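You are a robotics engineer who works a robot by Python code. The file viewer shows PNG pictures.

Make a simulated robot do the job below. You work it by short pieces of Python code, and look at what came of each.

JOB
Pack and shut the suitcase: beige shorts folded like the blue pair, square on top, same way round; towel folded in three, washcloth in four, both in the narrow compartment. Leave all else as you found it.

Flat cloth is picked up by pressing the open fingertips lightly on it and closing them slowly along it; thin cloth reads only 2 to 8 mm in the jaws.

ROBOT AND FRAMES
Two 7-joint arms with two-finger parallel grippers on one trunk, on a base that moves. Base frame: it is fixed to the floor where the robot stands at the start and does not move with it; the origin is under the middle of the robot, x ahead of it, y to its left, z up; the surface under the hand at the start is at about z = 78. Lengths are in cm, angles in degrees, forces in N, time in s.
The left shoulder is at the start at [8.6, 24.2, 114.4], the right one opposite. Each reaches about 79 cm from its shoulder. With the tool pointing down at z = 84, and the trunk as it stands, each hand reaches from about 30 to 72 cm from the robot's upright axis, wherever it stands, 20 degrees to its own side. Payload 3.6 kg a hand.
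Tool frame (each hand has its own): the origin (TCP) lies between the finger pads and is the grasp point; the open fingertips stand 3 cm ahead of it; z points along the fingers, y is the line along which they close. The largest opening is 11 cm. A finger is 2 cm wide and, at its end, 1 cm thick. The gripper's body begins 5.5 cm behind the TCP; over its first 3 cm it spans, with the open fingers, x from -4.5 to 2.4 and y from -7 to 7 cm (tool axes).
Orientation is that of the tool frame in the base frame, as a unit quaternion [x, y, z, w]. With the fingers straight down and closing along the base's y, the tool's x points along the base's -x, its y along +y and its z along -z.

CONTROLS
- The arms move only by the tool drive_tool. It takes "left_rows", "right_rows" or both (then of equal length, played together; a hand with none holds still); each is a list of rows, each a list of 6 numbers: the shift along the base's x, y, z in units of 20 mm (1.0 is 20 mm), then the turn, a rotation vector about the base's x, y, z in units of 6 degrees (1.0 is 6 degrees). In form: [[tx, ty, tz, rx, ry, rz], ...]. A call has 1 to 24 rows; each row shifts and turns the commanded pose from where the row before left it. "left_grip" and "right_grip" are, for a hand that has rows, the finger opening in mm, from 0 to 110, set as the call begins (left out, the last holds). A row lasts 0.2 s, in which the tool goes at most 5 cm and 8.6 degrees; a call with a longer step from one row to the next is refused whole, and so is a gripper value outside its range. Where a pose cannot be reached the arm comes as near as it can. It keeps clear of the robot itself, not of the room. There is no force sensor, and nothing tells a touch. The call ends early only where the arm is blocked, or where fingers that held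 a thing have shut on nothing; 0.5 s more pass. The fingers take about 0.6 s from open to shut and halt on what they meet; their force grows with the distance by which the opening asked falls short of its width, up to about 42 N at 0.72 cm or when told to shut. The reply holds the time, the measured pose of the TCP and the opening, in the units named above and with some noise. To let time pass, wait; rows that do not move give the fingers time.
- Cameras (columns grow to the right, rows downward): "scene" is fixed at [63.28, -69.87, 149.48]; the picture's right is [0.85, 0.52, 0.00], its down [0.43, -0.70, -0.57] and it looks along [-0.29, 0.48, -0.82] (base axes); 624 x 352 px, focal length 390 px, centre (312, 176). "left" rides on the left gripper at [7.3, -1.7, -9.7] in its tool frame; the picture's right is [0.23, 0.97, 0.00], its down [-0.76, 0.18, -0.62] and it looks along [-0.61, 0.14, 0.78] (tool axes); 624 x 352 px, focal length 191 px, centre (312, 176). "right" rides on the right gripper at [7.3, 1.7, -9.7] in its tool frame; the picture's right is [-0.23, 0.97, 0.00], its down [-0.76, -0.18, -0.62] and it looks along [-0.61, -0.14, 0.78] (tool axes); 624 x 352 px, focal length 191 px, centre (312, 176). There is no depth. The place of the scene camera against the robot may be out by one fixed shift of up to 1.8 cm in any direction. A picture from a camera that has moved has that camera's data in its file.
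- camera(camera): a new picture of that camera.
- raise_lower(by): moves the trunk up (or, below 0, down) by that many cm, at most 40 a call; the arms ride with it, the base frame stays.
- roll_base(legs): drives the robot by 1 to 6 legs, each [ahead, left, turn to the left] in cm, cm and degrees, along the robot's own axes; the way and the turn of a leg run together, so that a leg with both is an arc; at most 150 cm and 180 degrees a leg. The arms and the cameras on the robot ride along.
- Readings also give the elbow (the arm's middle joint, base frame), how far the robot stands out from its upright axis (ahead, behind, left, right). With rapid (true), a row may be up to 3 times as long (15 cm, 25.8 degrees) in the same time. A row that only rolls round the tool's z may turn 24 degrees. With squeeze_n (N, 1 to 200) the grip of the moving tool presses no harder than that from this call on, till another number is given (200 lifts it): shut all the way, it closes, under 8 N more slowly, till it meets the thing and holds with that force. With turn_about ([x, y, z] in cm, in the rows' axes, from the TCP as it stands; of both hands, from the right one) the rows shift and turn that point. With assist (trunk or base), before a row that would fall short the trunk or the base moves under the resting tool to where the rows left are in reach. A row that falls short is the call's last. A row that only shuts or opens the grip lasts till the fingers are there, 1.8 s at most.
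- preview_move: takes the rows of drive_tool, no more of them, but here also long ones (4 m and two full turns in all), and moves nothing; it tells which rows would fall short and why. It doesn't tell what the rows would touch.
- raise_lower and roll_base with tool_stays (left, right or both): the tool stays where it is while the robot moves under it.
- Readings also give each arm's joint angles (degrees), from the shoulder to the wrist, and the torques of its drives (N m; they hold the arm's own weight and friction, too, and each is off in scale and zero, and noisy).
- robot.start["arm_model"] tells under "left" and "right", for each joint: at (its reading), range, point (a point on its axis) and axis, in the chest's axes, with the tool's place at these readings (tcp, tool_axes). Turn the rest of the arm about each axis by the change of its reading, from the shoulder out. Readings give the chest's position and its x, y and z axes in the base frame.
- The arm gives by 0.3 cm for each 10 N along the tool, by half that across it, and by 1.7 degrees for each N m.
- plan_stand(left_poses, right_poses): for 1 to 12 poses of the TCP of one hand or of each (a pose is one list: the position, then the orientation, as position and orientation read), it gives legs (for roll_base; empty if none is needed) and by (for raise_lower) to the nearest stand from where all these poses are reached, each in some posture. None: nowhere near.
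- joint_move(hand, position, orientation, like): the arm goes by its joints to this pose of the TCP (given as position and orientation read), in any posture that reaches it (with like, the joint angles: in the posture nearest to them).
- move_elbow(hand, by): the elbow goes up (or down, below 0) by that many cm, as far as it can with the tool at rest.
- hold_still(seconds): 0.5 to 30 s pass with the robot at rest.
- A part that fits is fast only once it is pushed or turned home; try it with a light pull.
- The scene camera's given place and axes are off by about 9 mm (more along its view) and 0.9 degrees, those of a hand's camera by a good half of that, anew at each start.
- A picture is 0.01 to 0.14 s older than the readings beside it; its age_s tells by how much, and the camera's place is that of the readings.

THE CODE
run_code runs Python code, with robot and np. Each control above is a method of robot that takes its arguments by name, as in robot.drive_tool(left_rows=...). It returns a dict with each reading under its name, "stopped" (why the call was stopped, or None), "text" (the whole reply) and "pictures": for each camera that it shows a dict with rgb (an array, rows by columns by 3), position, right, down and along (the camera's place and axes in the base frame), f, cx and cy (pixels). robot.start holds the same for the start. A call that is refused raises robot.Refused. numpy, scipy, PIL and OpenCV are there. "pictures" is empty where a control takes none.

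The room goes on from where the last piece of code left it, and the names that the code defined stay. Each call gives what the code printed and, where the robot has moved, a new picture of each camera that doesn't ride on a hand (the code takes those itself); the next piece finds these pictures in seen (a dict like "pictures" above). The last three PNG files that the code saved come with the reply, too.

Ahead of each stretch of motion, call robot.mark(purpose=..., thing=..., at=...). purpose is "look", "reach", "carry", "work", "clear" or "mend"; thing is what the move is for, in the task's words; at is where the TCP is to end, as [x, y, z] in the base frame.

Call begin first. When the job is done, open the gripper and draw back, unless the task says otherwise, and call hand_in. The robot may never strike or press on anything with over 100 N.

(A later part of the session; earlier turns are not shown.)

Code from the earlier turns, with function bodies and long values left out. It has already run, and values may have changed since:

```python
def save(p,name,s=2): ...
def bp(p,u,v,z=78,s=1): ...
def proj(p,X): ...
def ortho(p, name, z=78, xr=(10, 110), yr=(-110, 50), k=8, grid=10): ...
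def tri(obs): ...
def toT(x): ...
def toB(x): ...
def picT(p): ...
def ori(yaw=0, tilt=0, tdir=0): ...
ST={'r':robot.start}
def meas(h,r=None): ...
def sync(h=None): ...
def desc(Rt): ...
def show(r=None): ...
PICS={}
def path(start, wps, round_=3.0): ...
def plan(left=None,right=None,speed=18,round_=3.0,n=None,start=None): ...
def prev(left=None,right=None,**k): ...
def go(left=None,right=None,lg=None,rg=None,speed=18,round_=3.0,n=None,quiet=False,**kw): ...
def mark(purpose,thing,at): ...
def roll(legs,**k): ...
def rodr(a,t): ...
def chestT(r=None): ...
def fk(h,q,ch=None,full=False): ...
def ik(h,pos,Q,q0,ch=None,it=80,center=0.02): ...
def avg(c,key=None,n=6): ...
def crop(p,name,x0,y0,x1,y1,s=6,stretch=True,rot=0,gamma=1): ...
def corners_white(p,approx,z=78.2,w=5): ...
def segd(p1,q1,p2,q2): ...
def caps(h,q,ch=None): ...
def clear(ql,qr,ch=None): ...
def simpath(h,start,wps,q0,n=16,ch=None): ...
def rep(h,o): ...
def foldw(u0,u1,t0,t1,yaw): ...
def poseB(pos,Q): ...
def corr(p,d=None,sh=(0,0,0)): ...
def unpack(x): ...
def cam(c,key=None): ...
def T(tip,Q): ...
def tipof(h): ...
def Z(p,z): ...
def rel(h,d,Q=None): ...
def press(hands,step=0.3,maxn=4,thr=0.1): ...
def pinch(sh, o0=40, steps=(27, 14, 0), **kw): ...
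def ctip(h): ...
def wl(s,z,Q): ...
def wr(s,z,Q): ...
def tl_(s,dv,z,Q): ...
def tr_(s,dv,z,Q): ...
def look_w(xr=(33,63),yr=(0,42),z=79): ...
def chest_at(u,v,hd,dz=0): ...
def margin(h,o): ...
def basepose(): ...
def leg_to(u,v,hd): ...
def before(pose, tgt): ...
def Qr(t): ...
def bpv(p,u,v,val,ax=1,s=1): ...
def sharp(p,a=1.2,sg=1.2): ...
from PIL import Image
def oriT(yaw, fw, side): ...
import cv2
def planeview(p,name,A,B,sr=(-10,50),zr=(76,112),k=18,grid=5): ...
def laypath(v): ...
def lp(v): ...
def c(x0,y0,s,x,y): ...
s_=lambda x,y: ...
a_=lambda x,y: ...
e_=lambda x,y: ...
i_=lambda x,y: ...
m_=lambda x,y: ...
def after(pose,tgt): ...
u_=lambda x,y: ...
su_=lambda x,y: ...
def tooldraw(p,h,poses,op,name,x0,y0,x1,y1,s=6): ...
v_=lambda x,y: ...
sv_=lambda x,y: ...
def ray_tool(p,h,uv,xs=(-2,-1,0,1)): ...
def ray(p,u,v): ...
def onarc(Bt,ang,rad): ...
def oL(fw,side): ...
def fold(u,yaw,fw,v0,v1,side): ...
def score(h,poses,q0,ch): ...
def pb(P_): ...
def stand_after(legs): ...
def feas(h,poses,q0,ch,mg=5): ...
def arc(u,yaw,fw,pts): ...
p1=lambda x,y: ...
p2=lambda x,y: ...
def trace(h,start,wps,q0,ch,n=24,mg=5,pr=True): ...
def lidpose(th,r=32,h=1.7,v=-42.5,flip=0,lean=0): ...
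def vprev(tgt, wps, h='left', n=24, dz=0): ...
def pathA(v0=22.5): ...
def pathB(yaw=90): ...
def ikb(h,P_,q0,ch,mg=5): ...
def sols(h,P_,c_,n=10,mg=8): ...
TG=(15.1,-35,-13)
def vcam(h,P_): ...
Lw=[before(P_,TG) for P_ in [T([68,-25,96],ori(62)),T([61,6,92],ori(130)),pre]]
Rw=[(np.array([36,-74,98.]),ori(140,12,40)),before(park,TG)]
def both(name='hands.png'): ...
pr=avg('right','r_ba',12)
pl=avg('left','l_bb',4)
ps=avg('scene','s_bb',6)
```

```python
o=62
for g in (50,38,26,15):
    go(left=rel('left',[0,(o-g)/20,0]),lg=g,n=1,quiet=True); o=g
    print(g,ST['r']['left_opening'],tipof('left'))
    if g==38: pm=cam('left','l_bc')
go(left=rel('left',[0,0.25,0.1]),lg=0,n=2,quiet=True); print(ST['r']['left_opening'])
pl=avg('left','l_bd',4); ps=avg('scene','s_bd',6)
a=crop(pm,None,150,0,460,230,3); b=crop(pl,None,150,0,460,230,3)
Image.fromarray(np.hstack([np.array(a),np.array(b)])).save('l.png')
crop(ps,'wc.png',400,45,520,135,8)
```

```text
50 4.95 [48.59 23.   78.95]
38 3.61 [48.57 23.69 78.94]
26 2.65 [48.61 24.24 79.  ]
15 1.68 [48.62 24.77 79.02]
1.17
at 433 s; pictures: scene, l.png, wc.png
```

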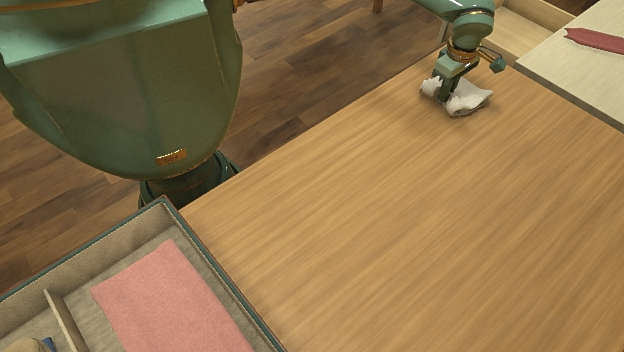

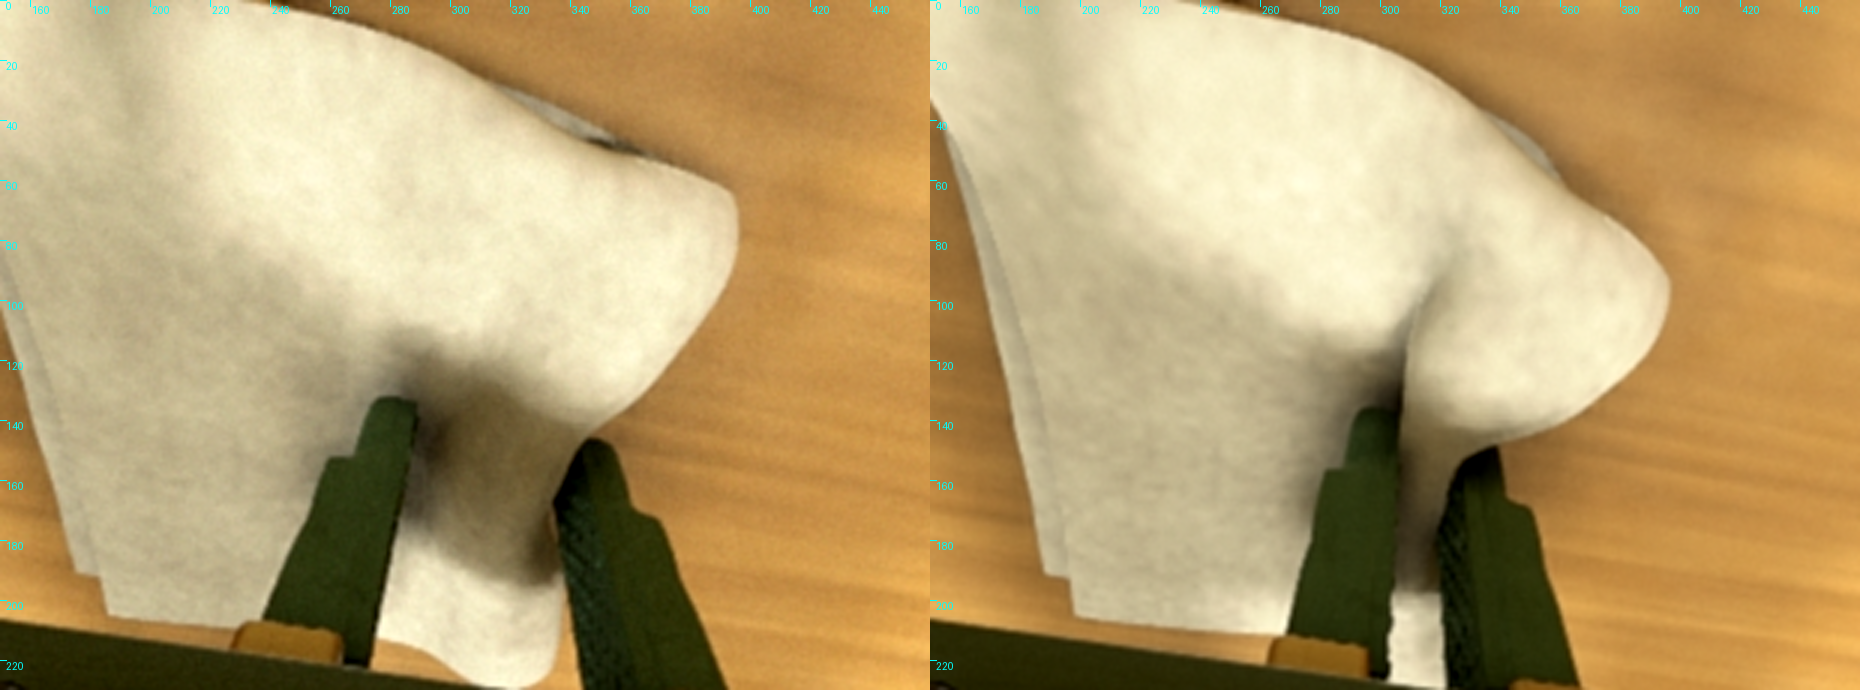

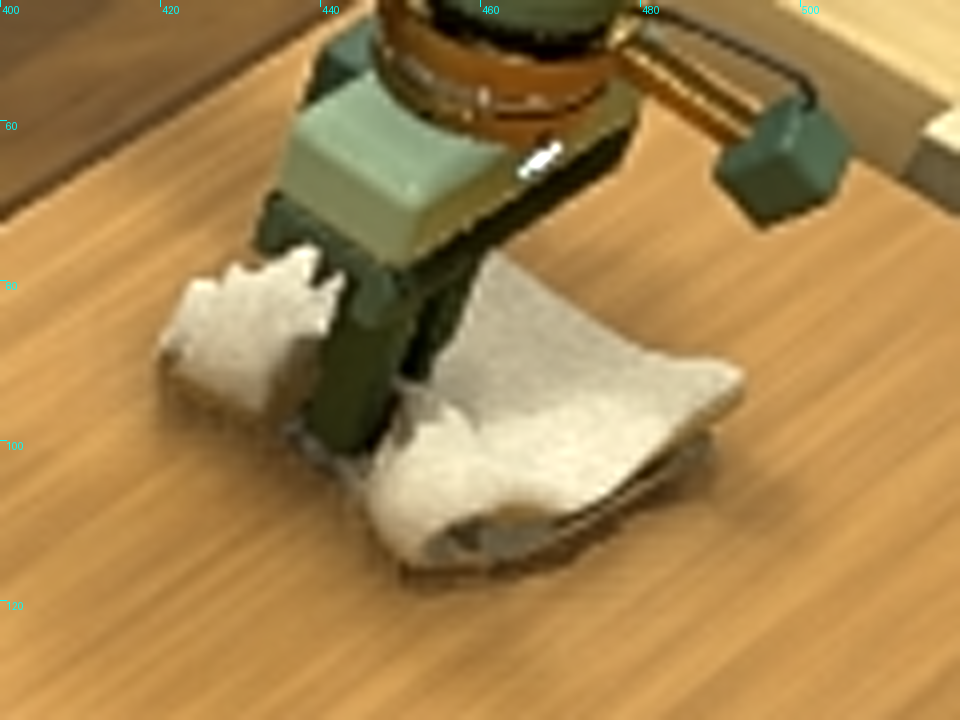

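```python
print([(k,p['open']) for k,p in PICS.items() if 'open' in p and p['open']<2])
ps=avg('scene','s_bd',16)
crop(ps,'wc.png',412,70,500,125,14,gamma=0.75)
pl=avg('left','l_bd',8)
crop(pl,'l.png',220,20,420,220,6,gamma=0.8)
```

```text
[('j_left', 0.0), ('k_left', 0.71), ('m_left', 0.69), ('n_right', 0.3), ('n_left', 0.62), ('l_e', 0.62), ('r_e', 0.48), ('l_g', 0.62), ('r_g', 0.48), ('l_h', 0.53), ('r_h', 0.48), ('l_m', 0.83), ('r_m', 0.94), ('l_n', 0.83), ('r_n', 0.94), ('l_o', 0.83), ('r_o', 0.94), ('l_p', 0.83), ('r_p', 0.94), ('l_q', 0.83), ('r_q', 0.94), ('l_r', 0.83), ('r_r', 0.94), ('l_x', 0.25), ('l_aa', 0.23), ('l_ab', 0.23), ('l_ac', 0.23), ('l_ad', 0.23), ('l_ae', 0.23), ('l_af', 0.23), ('l_ai', 0.23), ('r_ai', 0.28), ('l_al', 0.48), ('r_al', 0.62), ('l_ao', 0.46), ('r_ao', 0.87), ('l_as', 0.87), ('r_as', 1.1), ('l_at', 0.85), ('r_at', 1.1), ('l_bd', 1.17)]
at 433 s; pictures: wc.png, l.png
```

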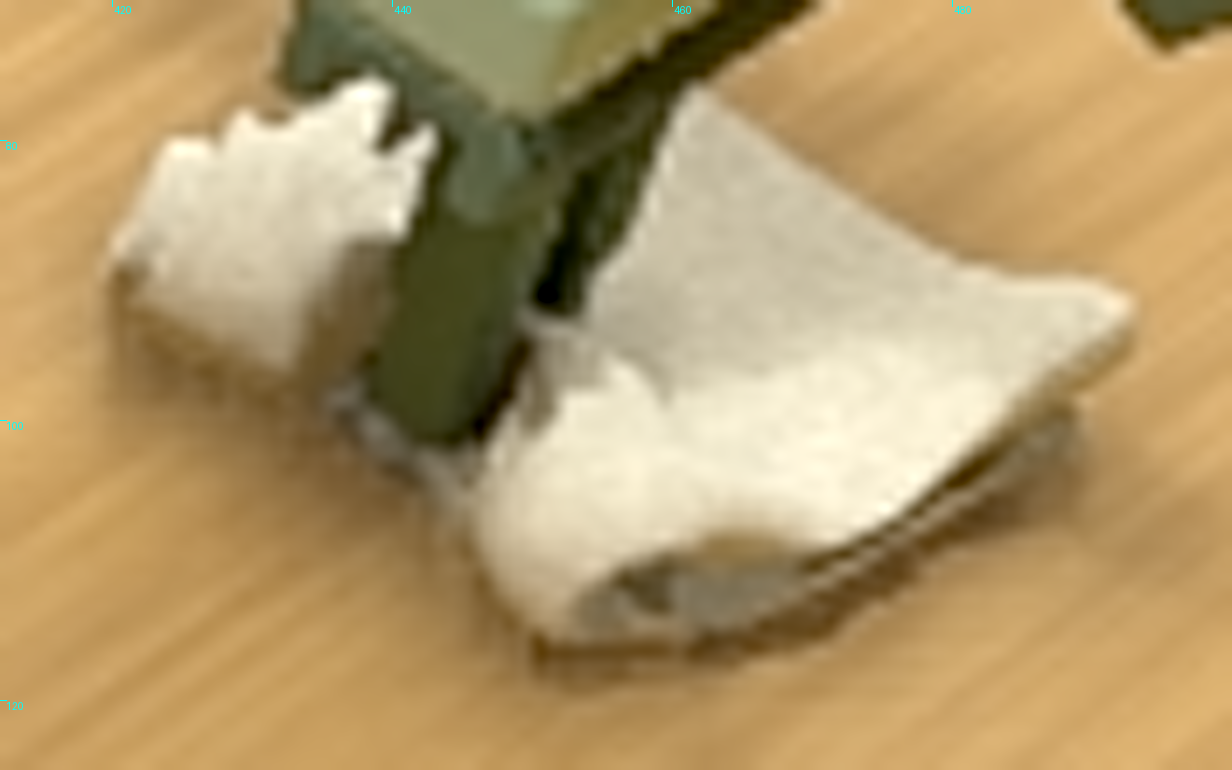

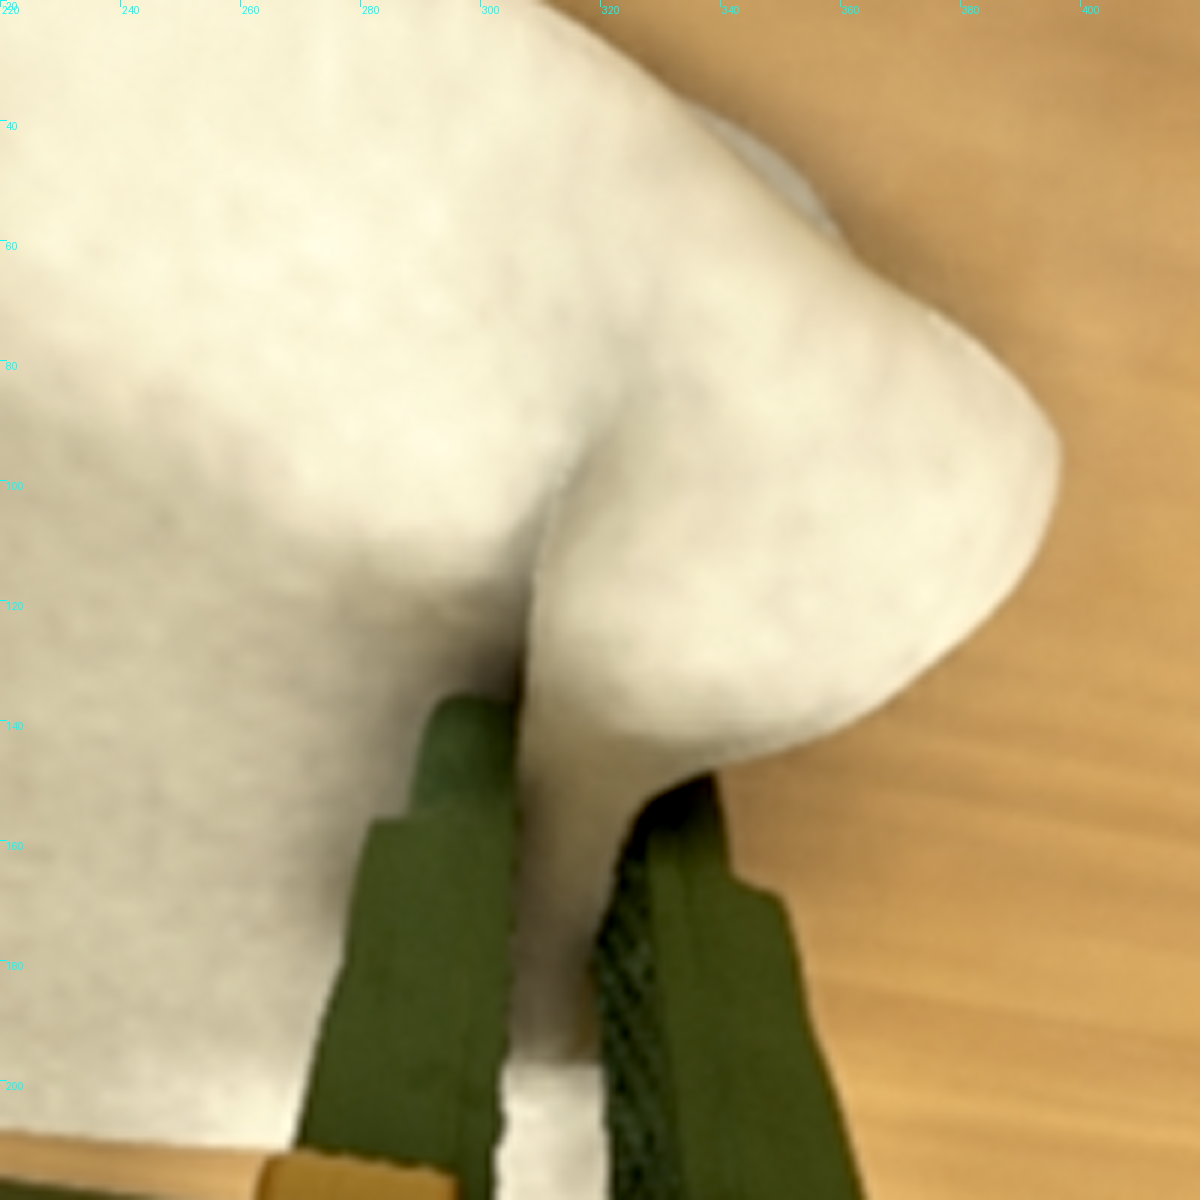

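```python
mark('carry','washcloth',[55,-53.7,85])
go(left=[T([48.6,26.5,85],ori(180)),T([49.5,24,94],ori(179)),T([57,5,99],ori(155))],speed=14,round_=4)
pl=avg('left','l_be',4); ps=avg('scene','s_be',8)
crop(pl,'l.png',150,0,460,230,4)
uv=proj(ps,tipof('left'))[0]; x,y=int(uv[0]),int(uv[1]); print(x,y)
crop(ps,'wc.png',x-70,max(0,y-45),x+60,y+70,8)
```

```text
t 436.2 stopped None base [ 15.43 -34.58] -13.0 chest [ 21.06 -36.18 116.67]
  left [ 57.     5.04 101.94] yaw 155.3 tilt 0.1 dir -3 open 1.13 J [115.4, 102.4, -94.2, 122.3, -131.7, 126.5, -36.3] elb [ 31.7   18.09 115.09]
  right [ 29.11 -82.91  97.95] yaw 104.8 tilt 21.9 dir 71 open 5.54 J [79.9, 121.3, -80.4, 129.7, -90.1, 86.9, 40.2] elb [ -1.26 -84.78 121.5 ]
437 91
at 437 s; pictures: scene, l.png, wc.png
```

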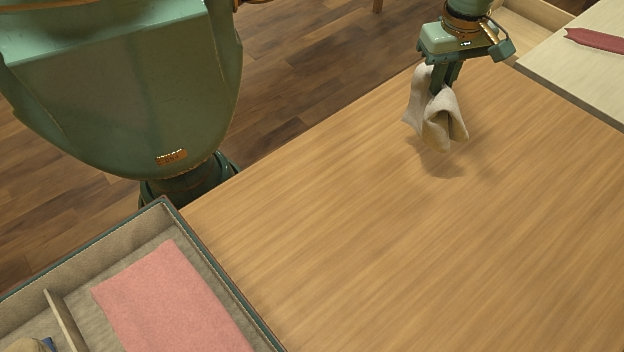

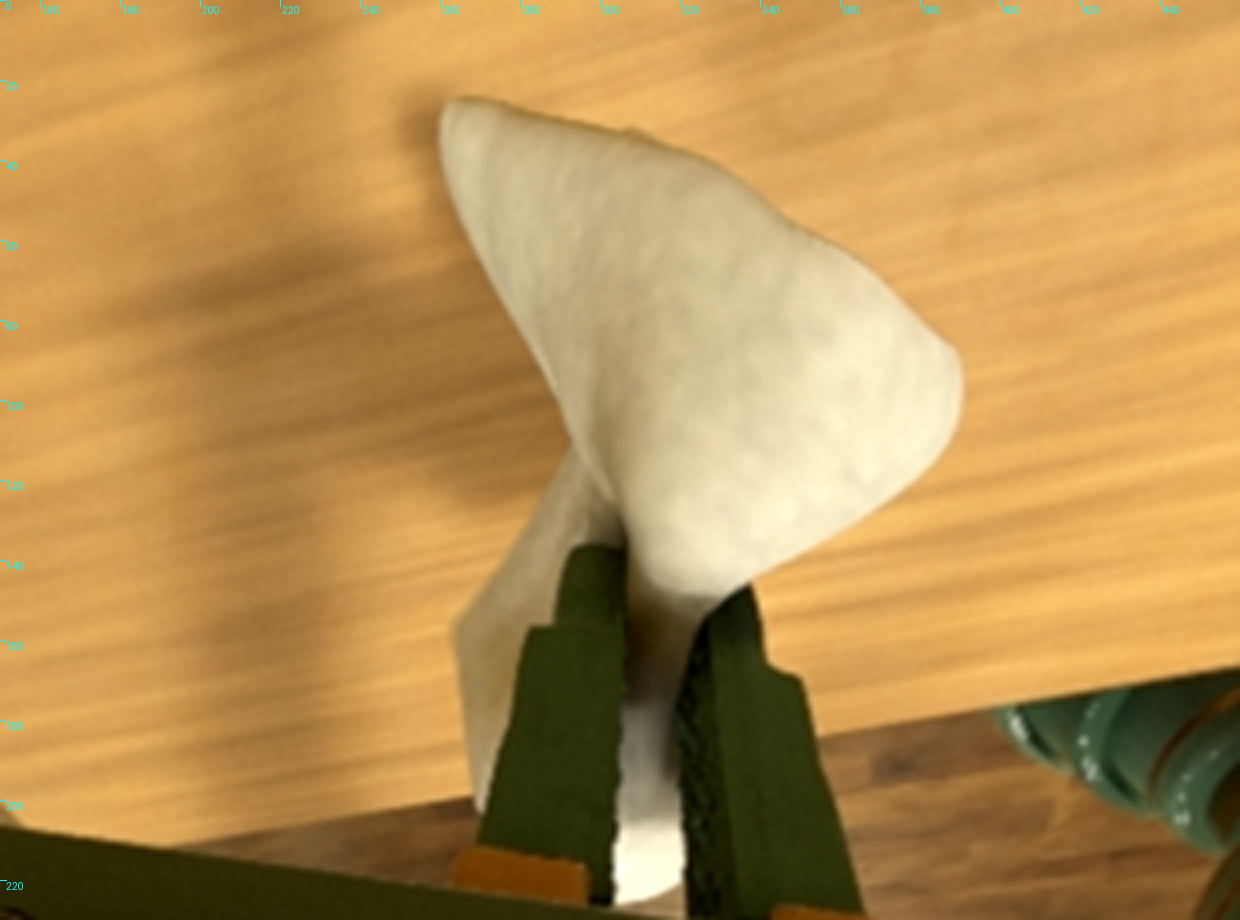

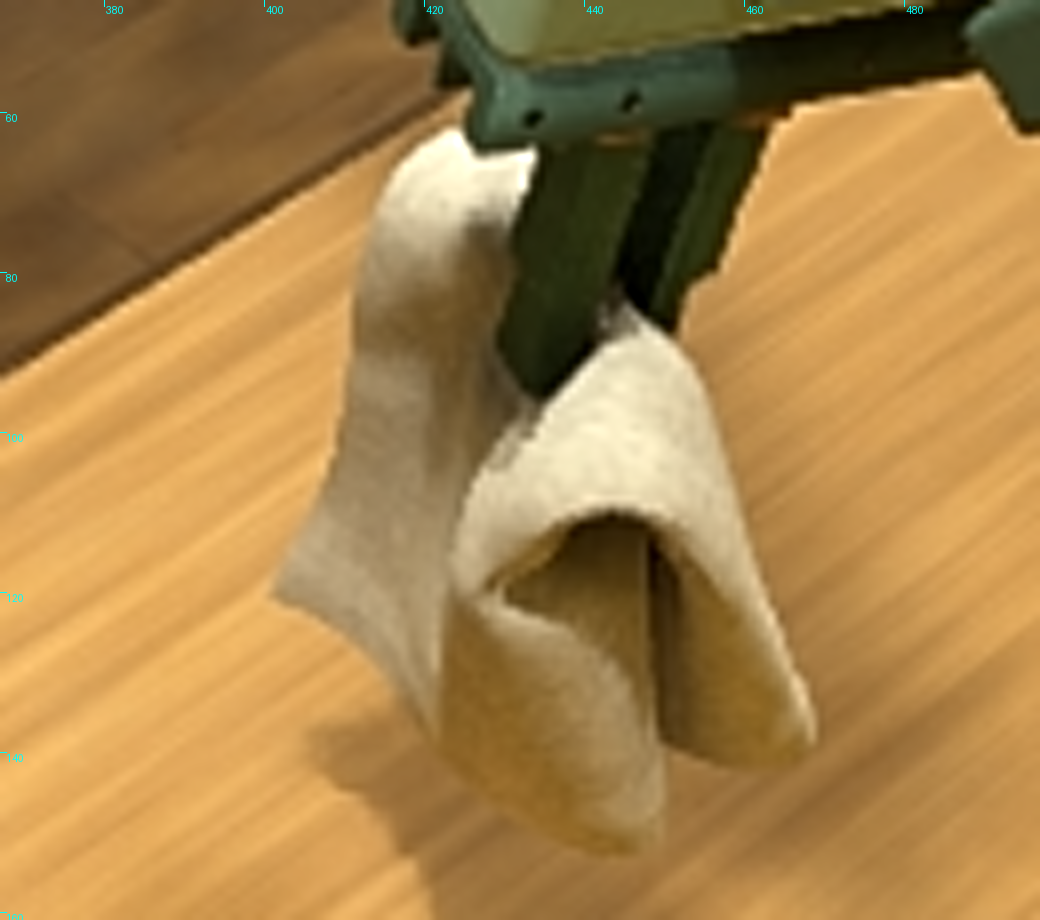

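```python
p0,Q0=meas('left'); tip=tipof('left')
def totool(X): return Q0.inv().apply(X-tip).round(1)
for nm,a,b in [('top far corner',(469,138),(261,26)),('bottom far corner',(448,151),(308,32)),('crease far',(426,120),(389,92))]:
    X=tri([(ps,*a),(pl,*b)]); print(nm,X, totool(X[0] if isinstance(X,tuple) else X))
pr=avg('right','r_be',8)
uv=proj(pr,tip)[0]; print(uv)
```

```text
top far corner (array([64.85,  7.64, 91.4 ]), [array([-1.6, -0.3]), array([-2.9, -3.7])]) [ 6.  -5.6  7.6]
bottom far corner (array([63.64,  4.05, 89.13]), [array([-1.3, -0.5]), array([-1.7, -3.2])]) [ 6.4 -1.9  9.8]
crease far (array([59.61, -0.66, 97.71]), [array([-0.8, -0.9]), array([-0.6, -3.4])]) [4.8 4.1 1.2]
[248.61 268.11]
at 437 s; pictures: none, as the robot has not moved
```

```python
W=[T([61,-25,101],ori(120)),T([63,-50,101],ori(93,10,0)),T([63.5,-53.7,93],ori(90,18,0))]
L2=[T([61.5,-53.7,89.5],ori(90,18,0)),T([56.5,-53.7,86],ori(90,14,0)),T([51.5,-53.7,82],ori(90,0,0))]
r=prev(left=W+L2)
if 'every row' in r['text']:
    go(left=W,speed=20,round_=6)
    pl=avg('left','l_bf',4); pr=avg('right','r_bf',8); ps=avg('scene','s_bf',6)
    crop(pl,'l.png',130,0,490,230,4)
    crop(pr,'r.png',110,115,290,250,7,rot=180)
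```

```text
every row is in reach
t 441.7 stopped None base [ 15.43 -34.58] -13.0 chest [ 21.09 -36.22 116.66]
  left [ 62.58 -53.64  95.84] yaw 89.9 tilt 17.8 dir -0 open 1.1 J [106.8, -4.8, -103.0, 80.7, -127.7, 96.4, -19.3] elb [ 57.06 -25.27 119.6 ]
  right [ 29.11 -82.95  97.94] yaw 104.8 tilt 21.9 dir 71 open 5.54 J [79.9, 121.3, -80.4, 129.7, -90.1, 87.0, 40.2] elb [ -1.24 -84.77 121.39]
at 442 s; pictures: scene, l.png, r.png
```

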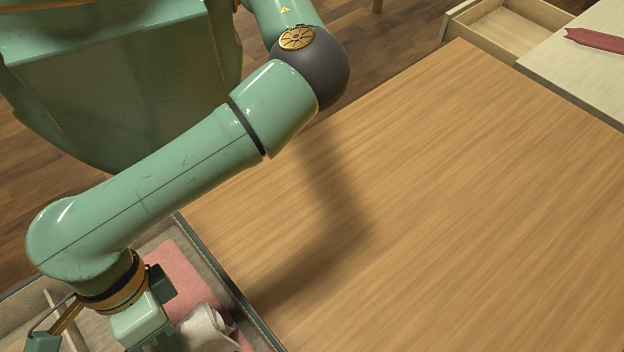

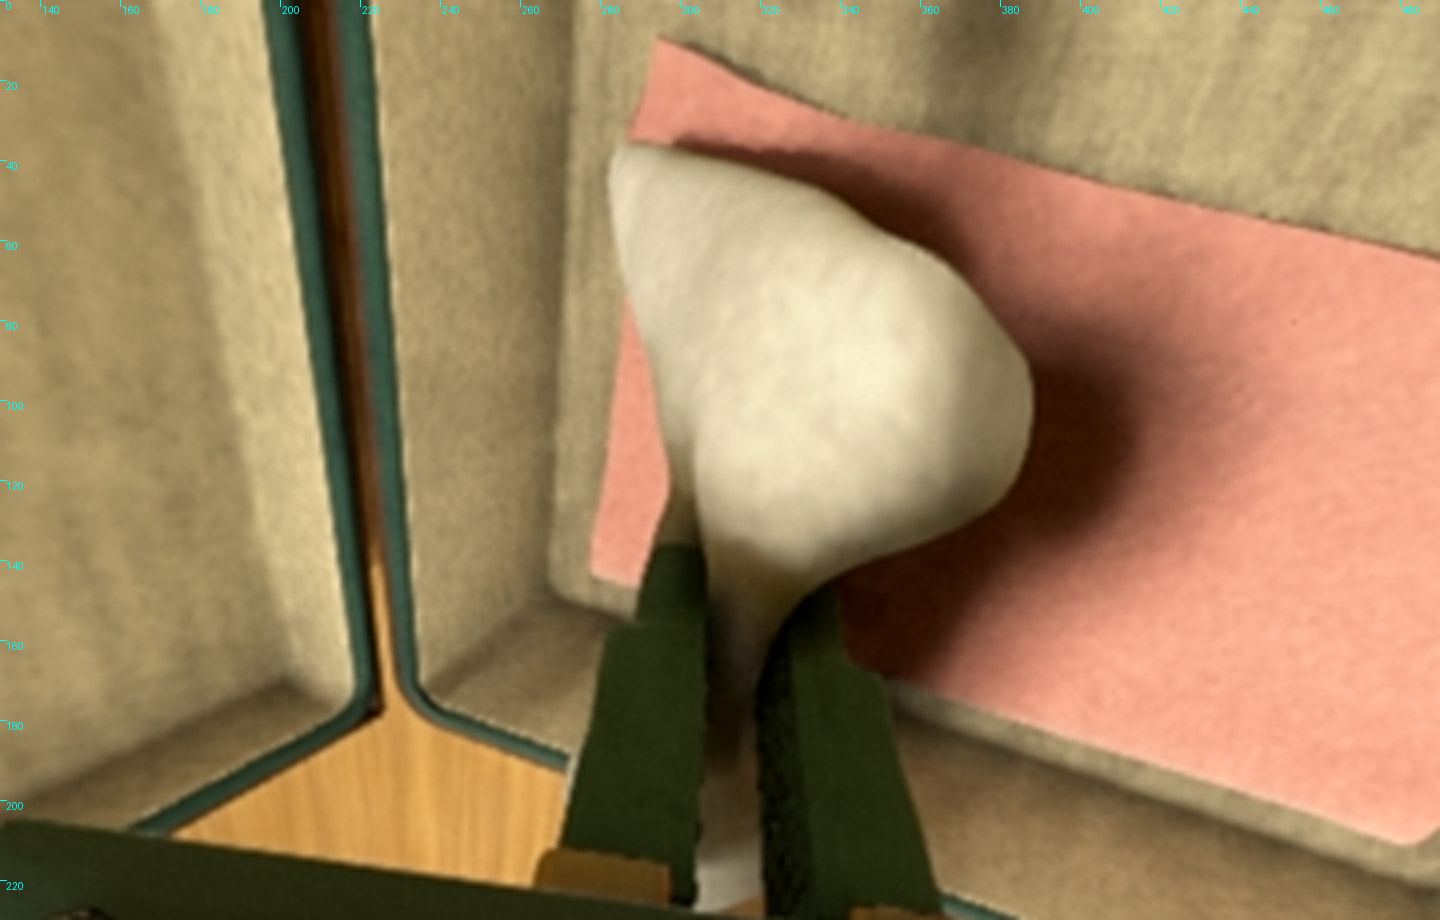

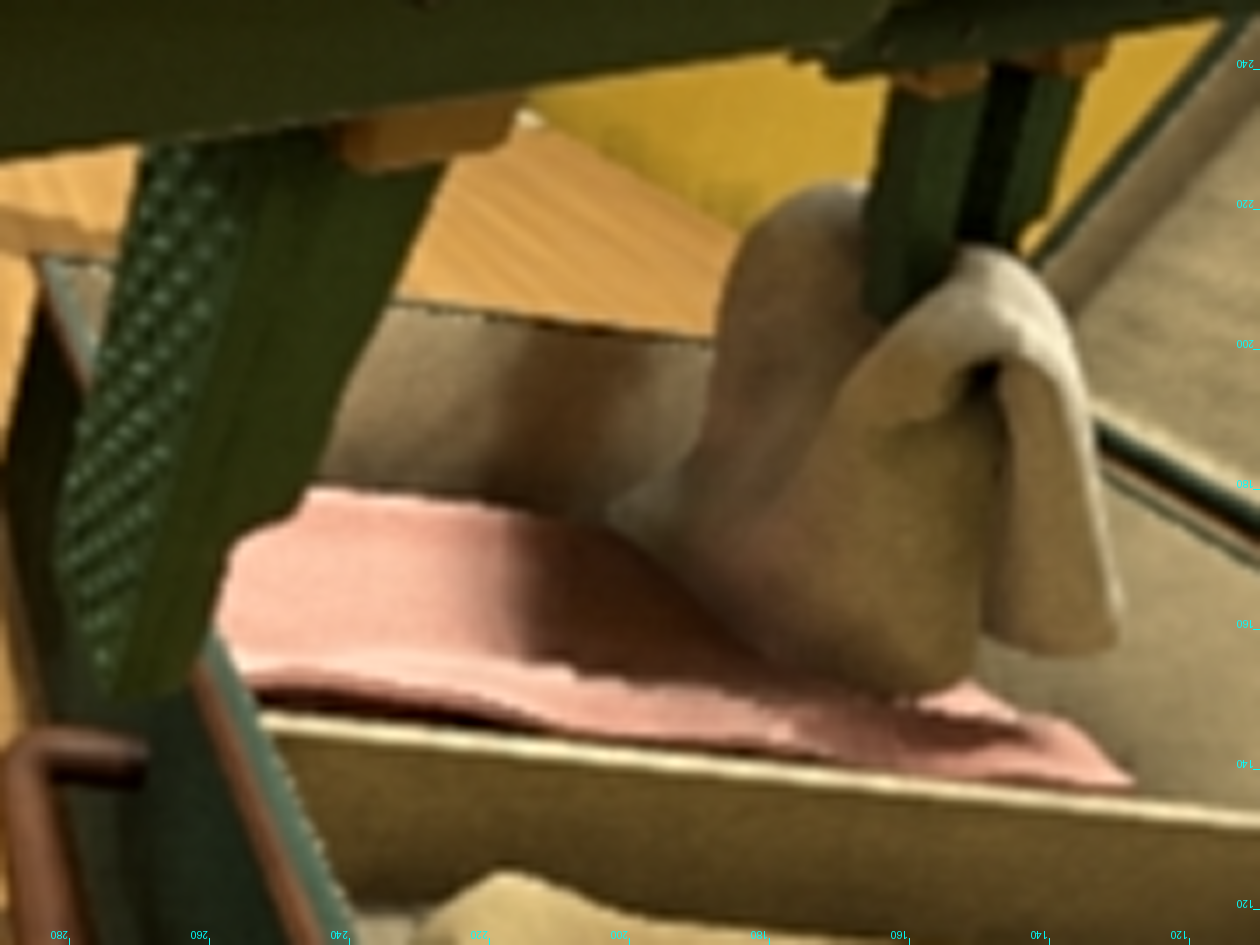

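```python
crop(ps,'wc.png',140,270,260,352,10)
for x in (62,63,64):
    print(x,[ (v,np.round(pr['position']+ray(pr,202,175)*(v-pr['position'][1])/ray(pr,202,175)[1],1)) for v in (-46,-47.5,-49)]); break
for nm,uv,v in [('bottom far corner',(155,151),-60),('top far corner',(131,158),-59.5),('bottom mid',(180,157),-54)]:
    d=ray(pr,*uv); print(nm,np.round(pr['position']+d*(v-pr['position'][1])/d[1],1))
```

```text
62 [(-46, array([ 62.9, -46. ,  80.2])), (-47.5, array([ 61.8, -47.5,  81. ])), (-49, array([ 60.7, -49. ,  81.7]))]
bottom far corner [ 65.3 -60.   83.1]
top far corner [ 69.8 -59.5  85.3]
bottom mid [ 64.8 -54.   80.1]
at 442 s; pictures: wc.png
```

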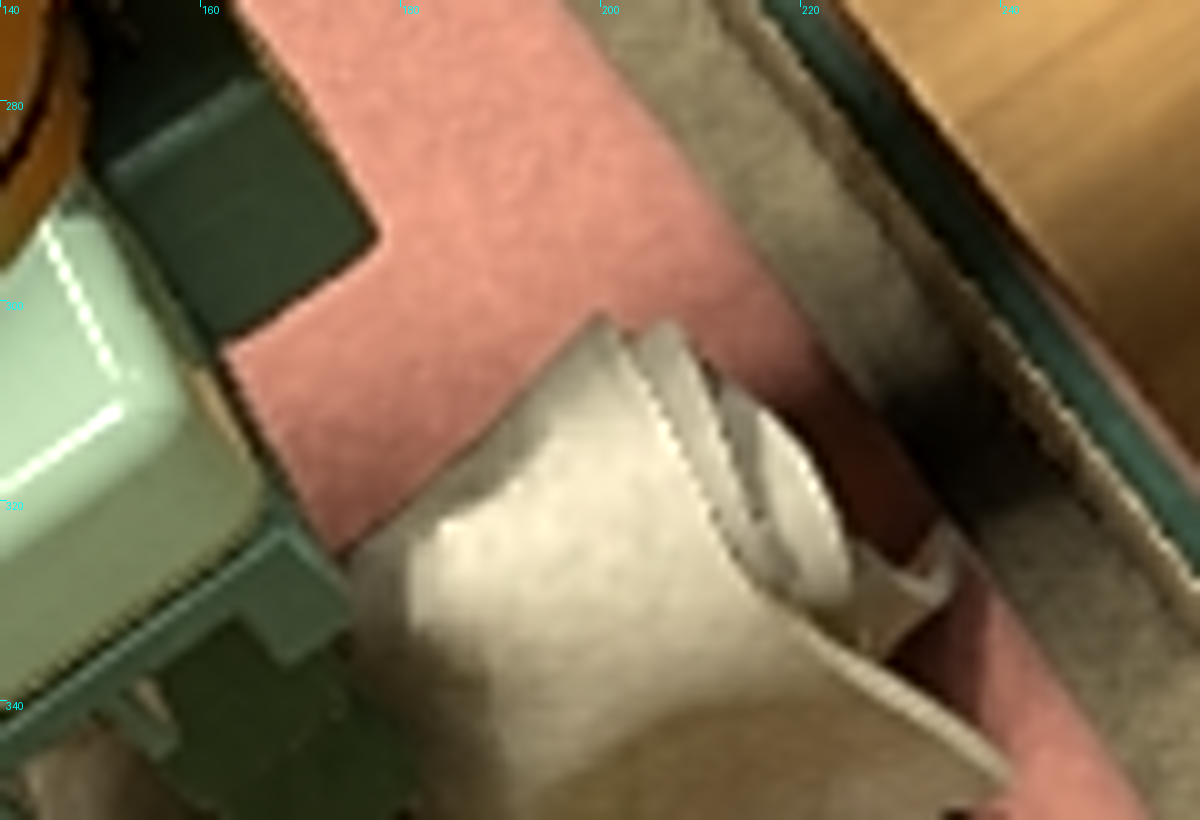

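```python
for nm,a,b in [('bottom near corner',(200.3,301.2),(202.5,175.5))]:
    print(nm,tri([(ps,*a),(pr,*b)]))
print('top far corner',tri([(pl,284,38),(pr,131,160)]))
print('tips',tipof('left'),proj(pr,tipof('left')+[-1,-1,0])[0])
pr=avg('right','r_bf',16); ps=avg('scene','s_bf',12)
crop(pr,'r.png',120,135,215,235,12,rot=180,gamma=0.6)
crop(ps,'wc.png',165,290,255,352,14,gamma=0.6)
```

```text
bottom near corner (array([ 58.33, -48.94,  82.96]), [array([-1.8, 11.9]), array([6.1, 4.6])])
top far corner (array([ 69.71, -59.21,  85.66]), [array([-0.6, -1. ]), array([0.6, 0.1])])
tips [ 63.49 -53.64  92.98] [158.35 204.35]
at 442 s; pictures: r.png, wc.png
```

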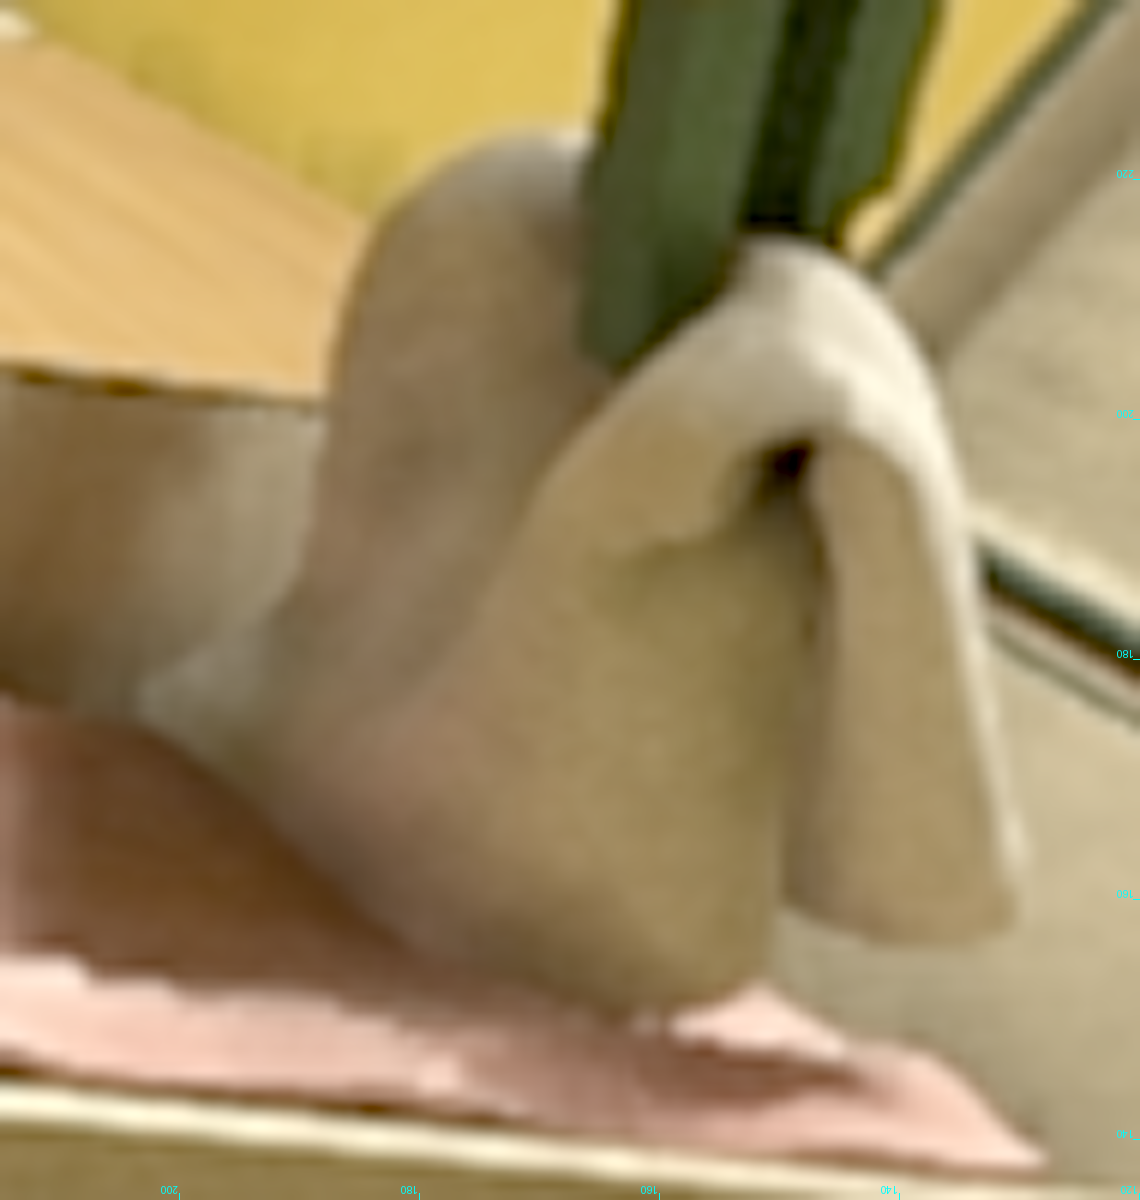

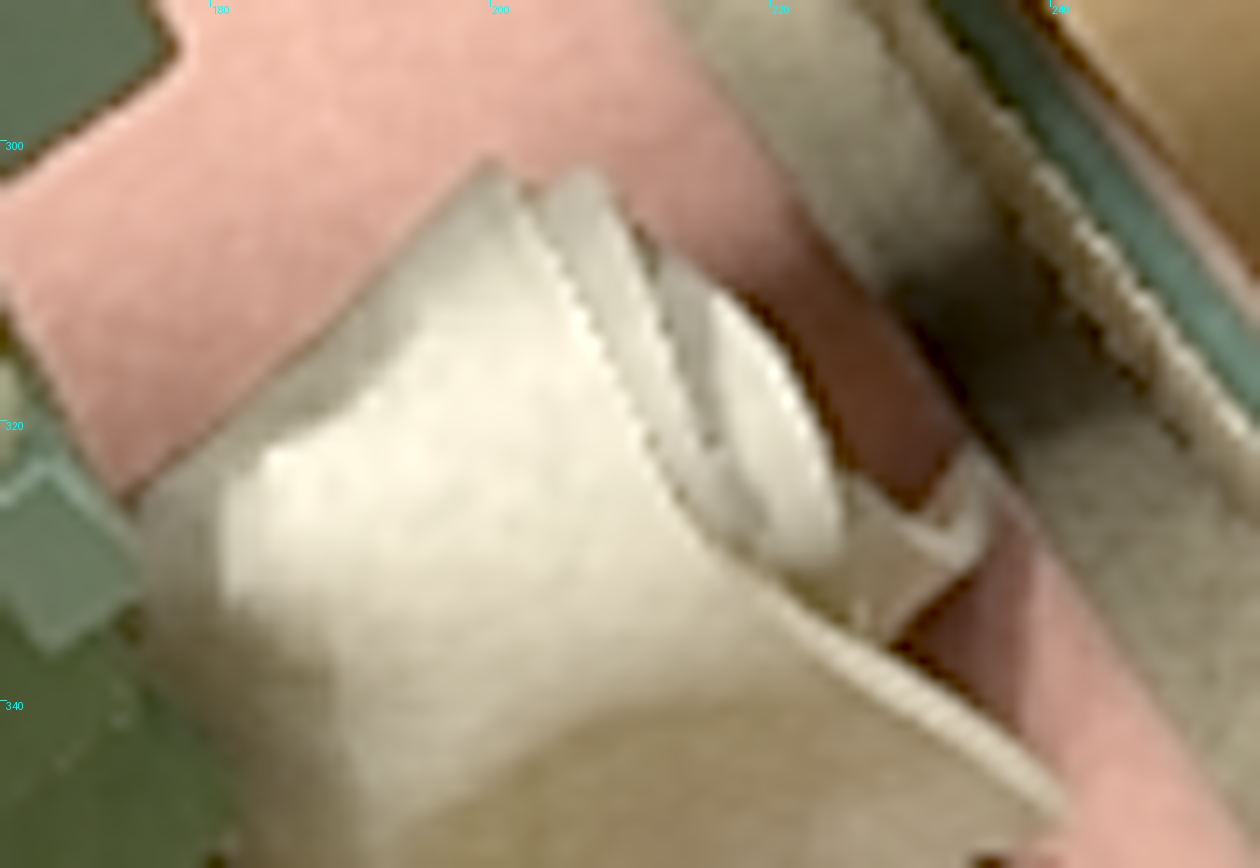

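```python
go(left=[T([62.5,-53.7,91.3],ori(90,18,0)),T([57.5,-53.7,88.6],ori(90,18,0))],speed=8,round_=2,quiet=True)
pl=avg('left','l_bg',4); pr=avg('right','r_bg',12); ps=avg('scene','s_bg',8)
crop(pl,'l.png',130,0,490,230,3)
crop(pr,'r.png',130,125,260,225,9,rot=180,gamma=0.7)
crop(ps,'wc.png',140,260,260,352,10,gamma=0.7)
```

```text
at 444 s; pictures: scene, l.png, r.png, wc.png
```

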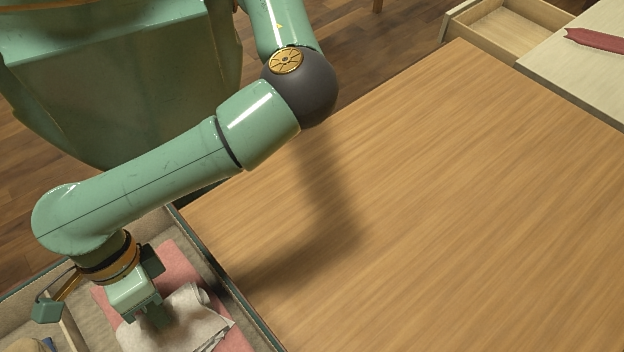

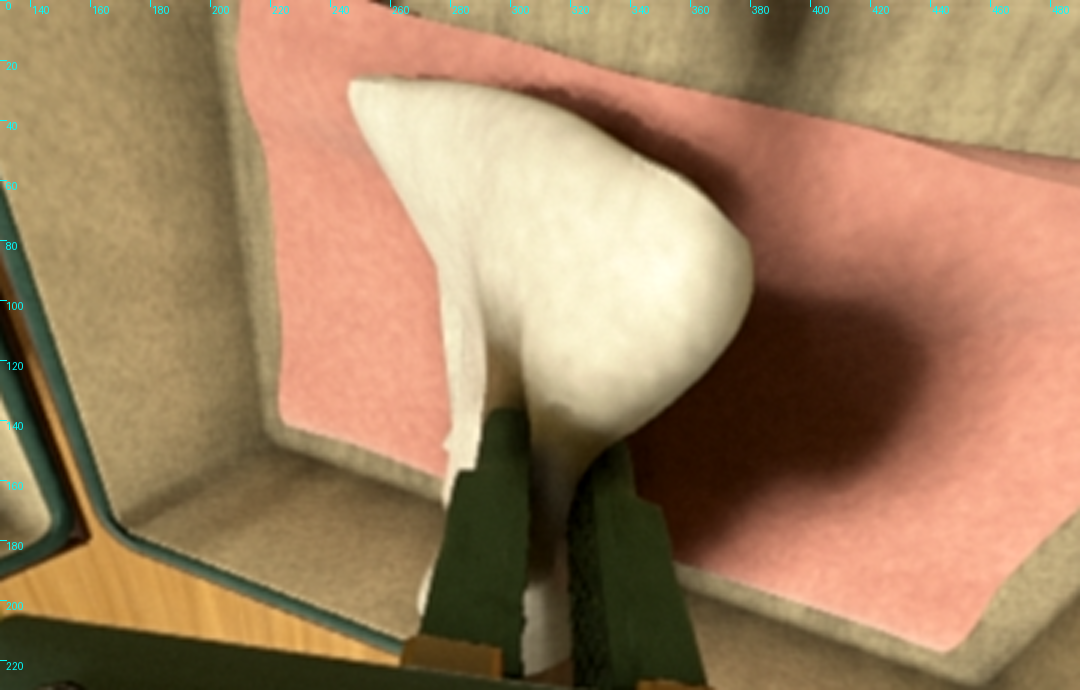

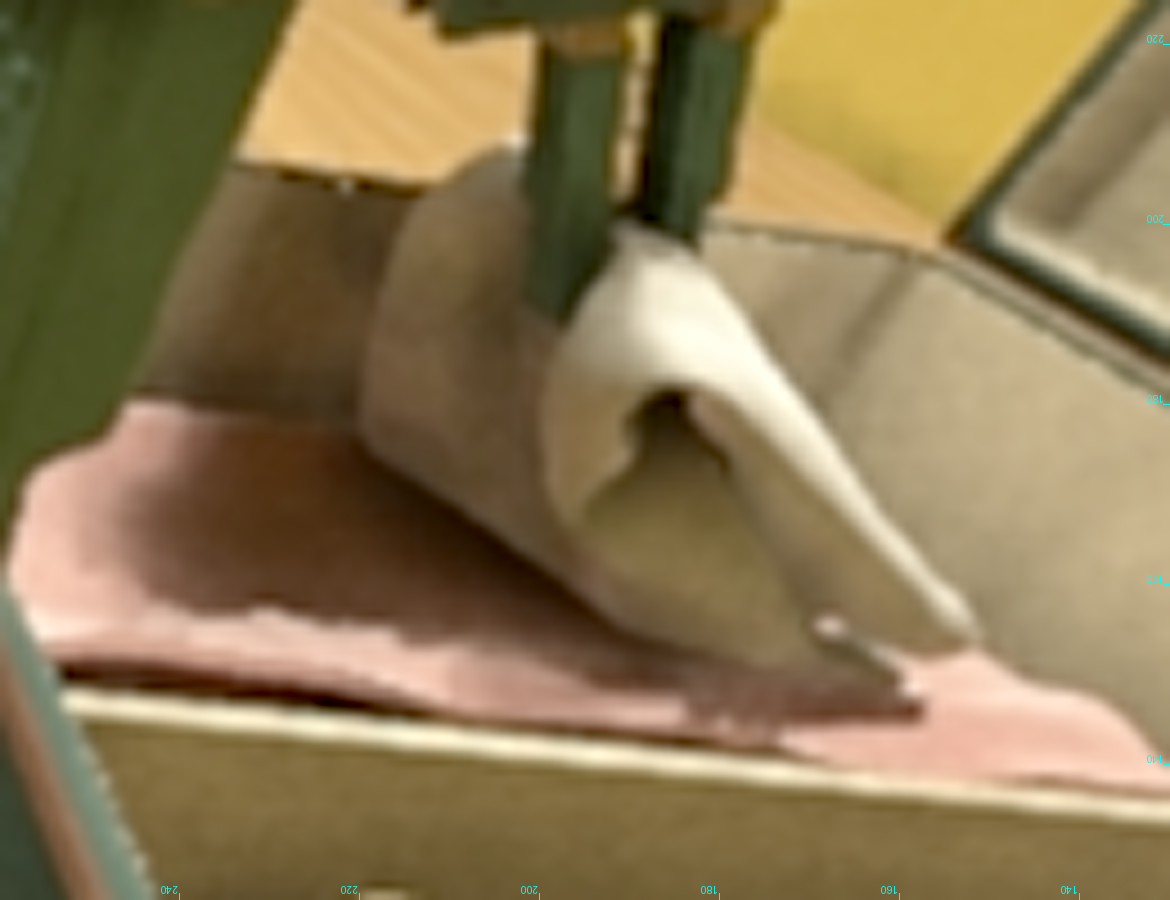

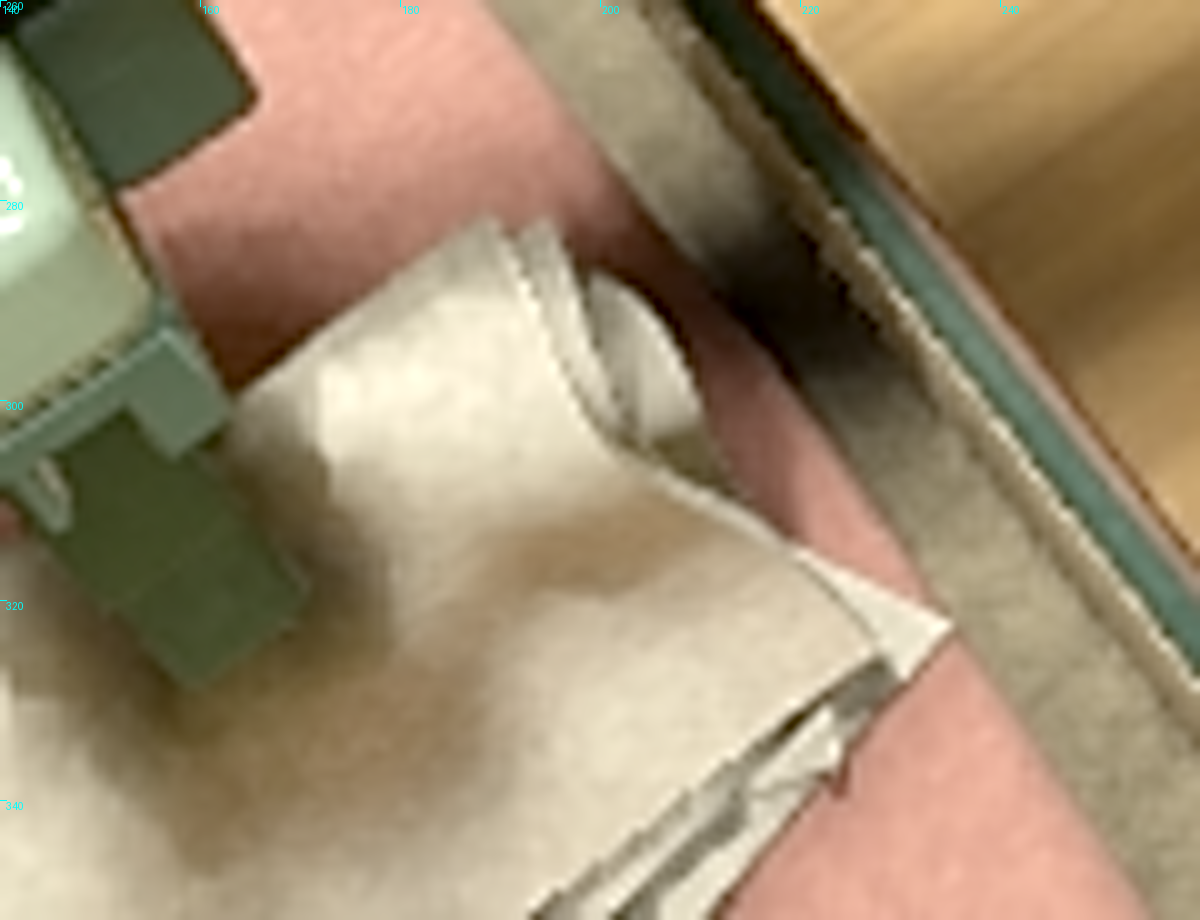

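```python
ps=avg('scene','s_bg',24)
crop(ps,'wc.png',185,300,245,352,20,gamma=1)
for uv in [(235,322),(224,339),(210,351),(228,326)]:
    print(uv,[bp(ps,*uv,z).round(1) for z in (80.5,82)])
print('top far corner',tri([(pl,247,28),(pr,151,154)]))
for uv,v in [((158,148),-60)]:
    d=ray(pr,*uv); print(np.round(pr['position']+d*(v-pr['position'][1])/d[1],1), bp(pr,*uv,81).round(1))
pl=avg('left','l_bg',12)
crop(pl,'l.png',235,60,335,220,7)
```

```text
(235, 322) [array([ 62.5, -45. ,  80.5]), array([ 63., -45.,  82.])]
(224, 339) [array([ 63.6, -47.9,  80.5]), array([ 64.1, -47.8,  82. ])]
(210, 351) [array([ 63.8, -50.6,  80.5]), array([ 64.2, -50.5,  82. ])]
(228, 326) [array([ 62.3, -46.3,  80.5]), array([ 62.8, -46.3,  82. ])]
top far corner (array([ 66.06, -59.36,  83.56]), [array([-2.8, -2.9]), array([1.5, 0.1])])
[ 65.1 -60.   82.2] [ 67.1 -58.2  81. ]
at 444 s; pictures: wc.png, l.png
```

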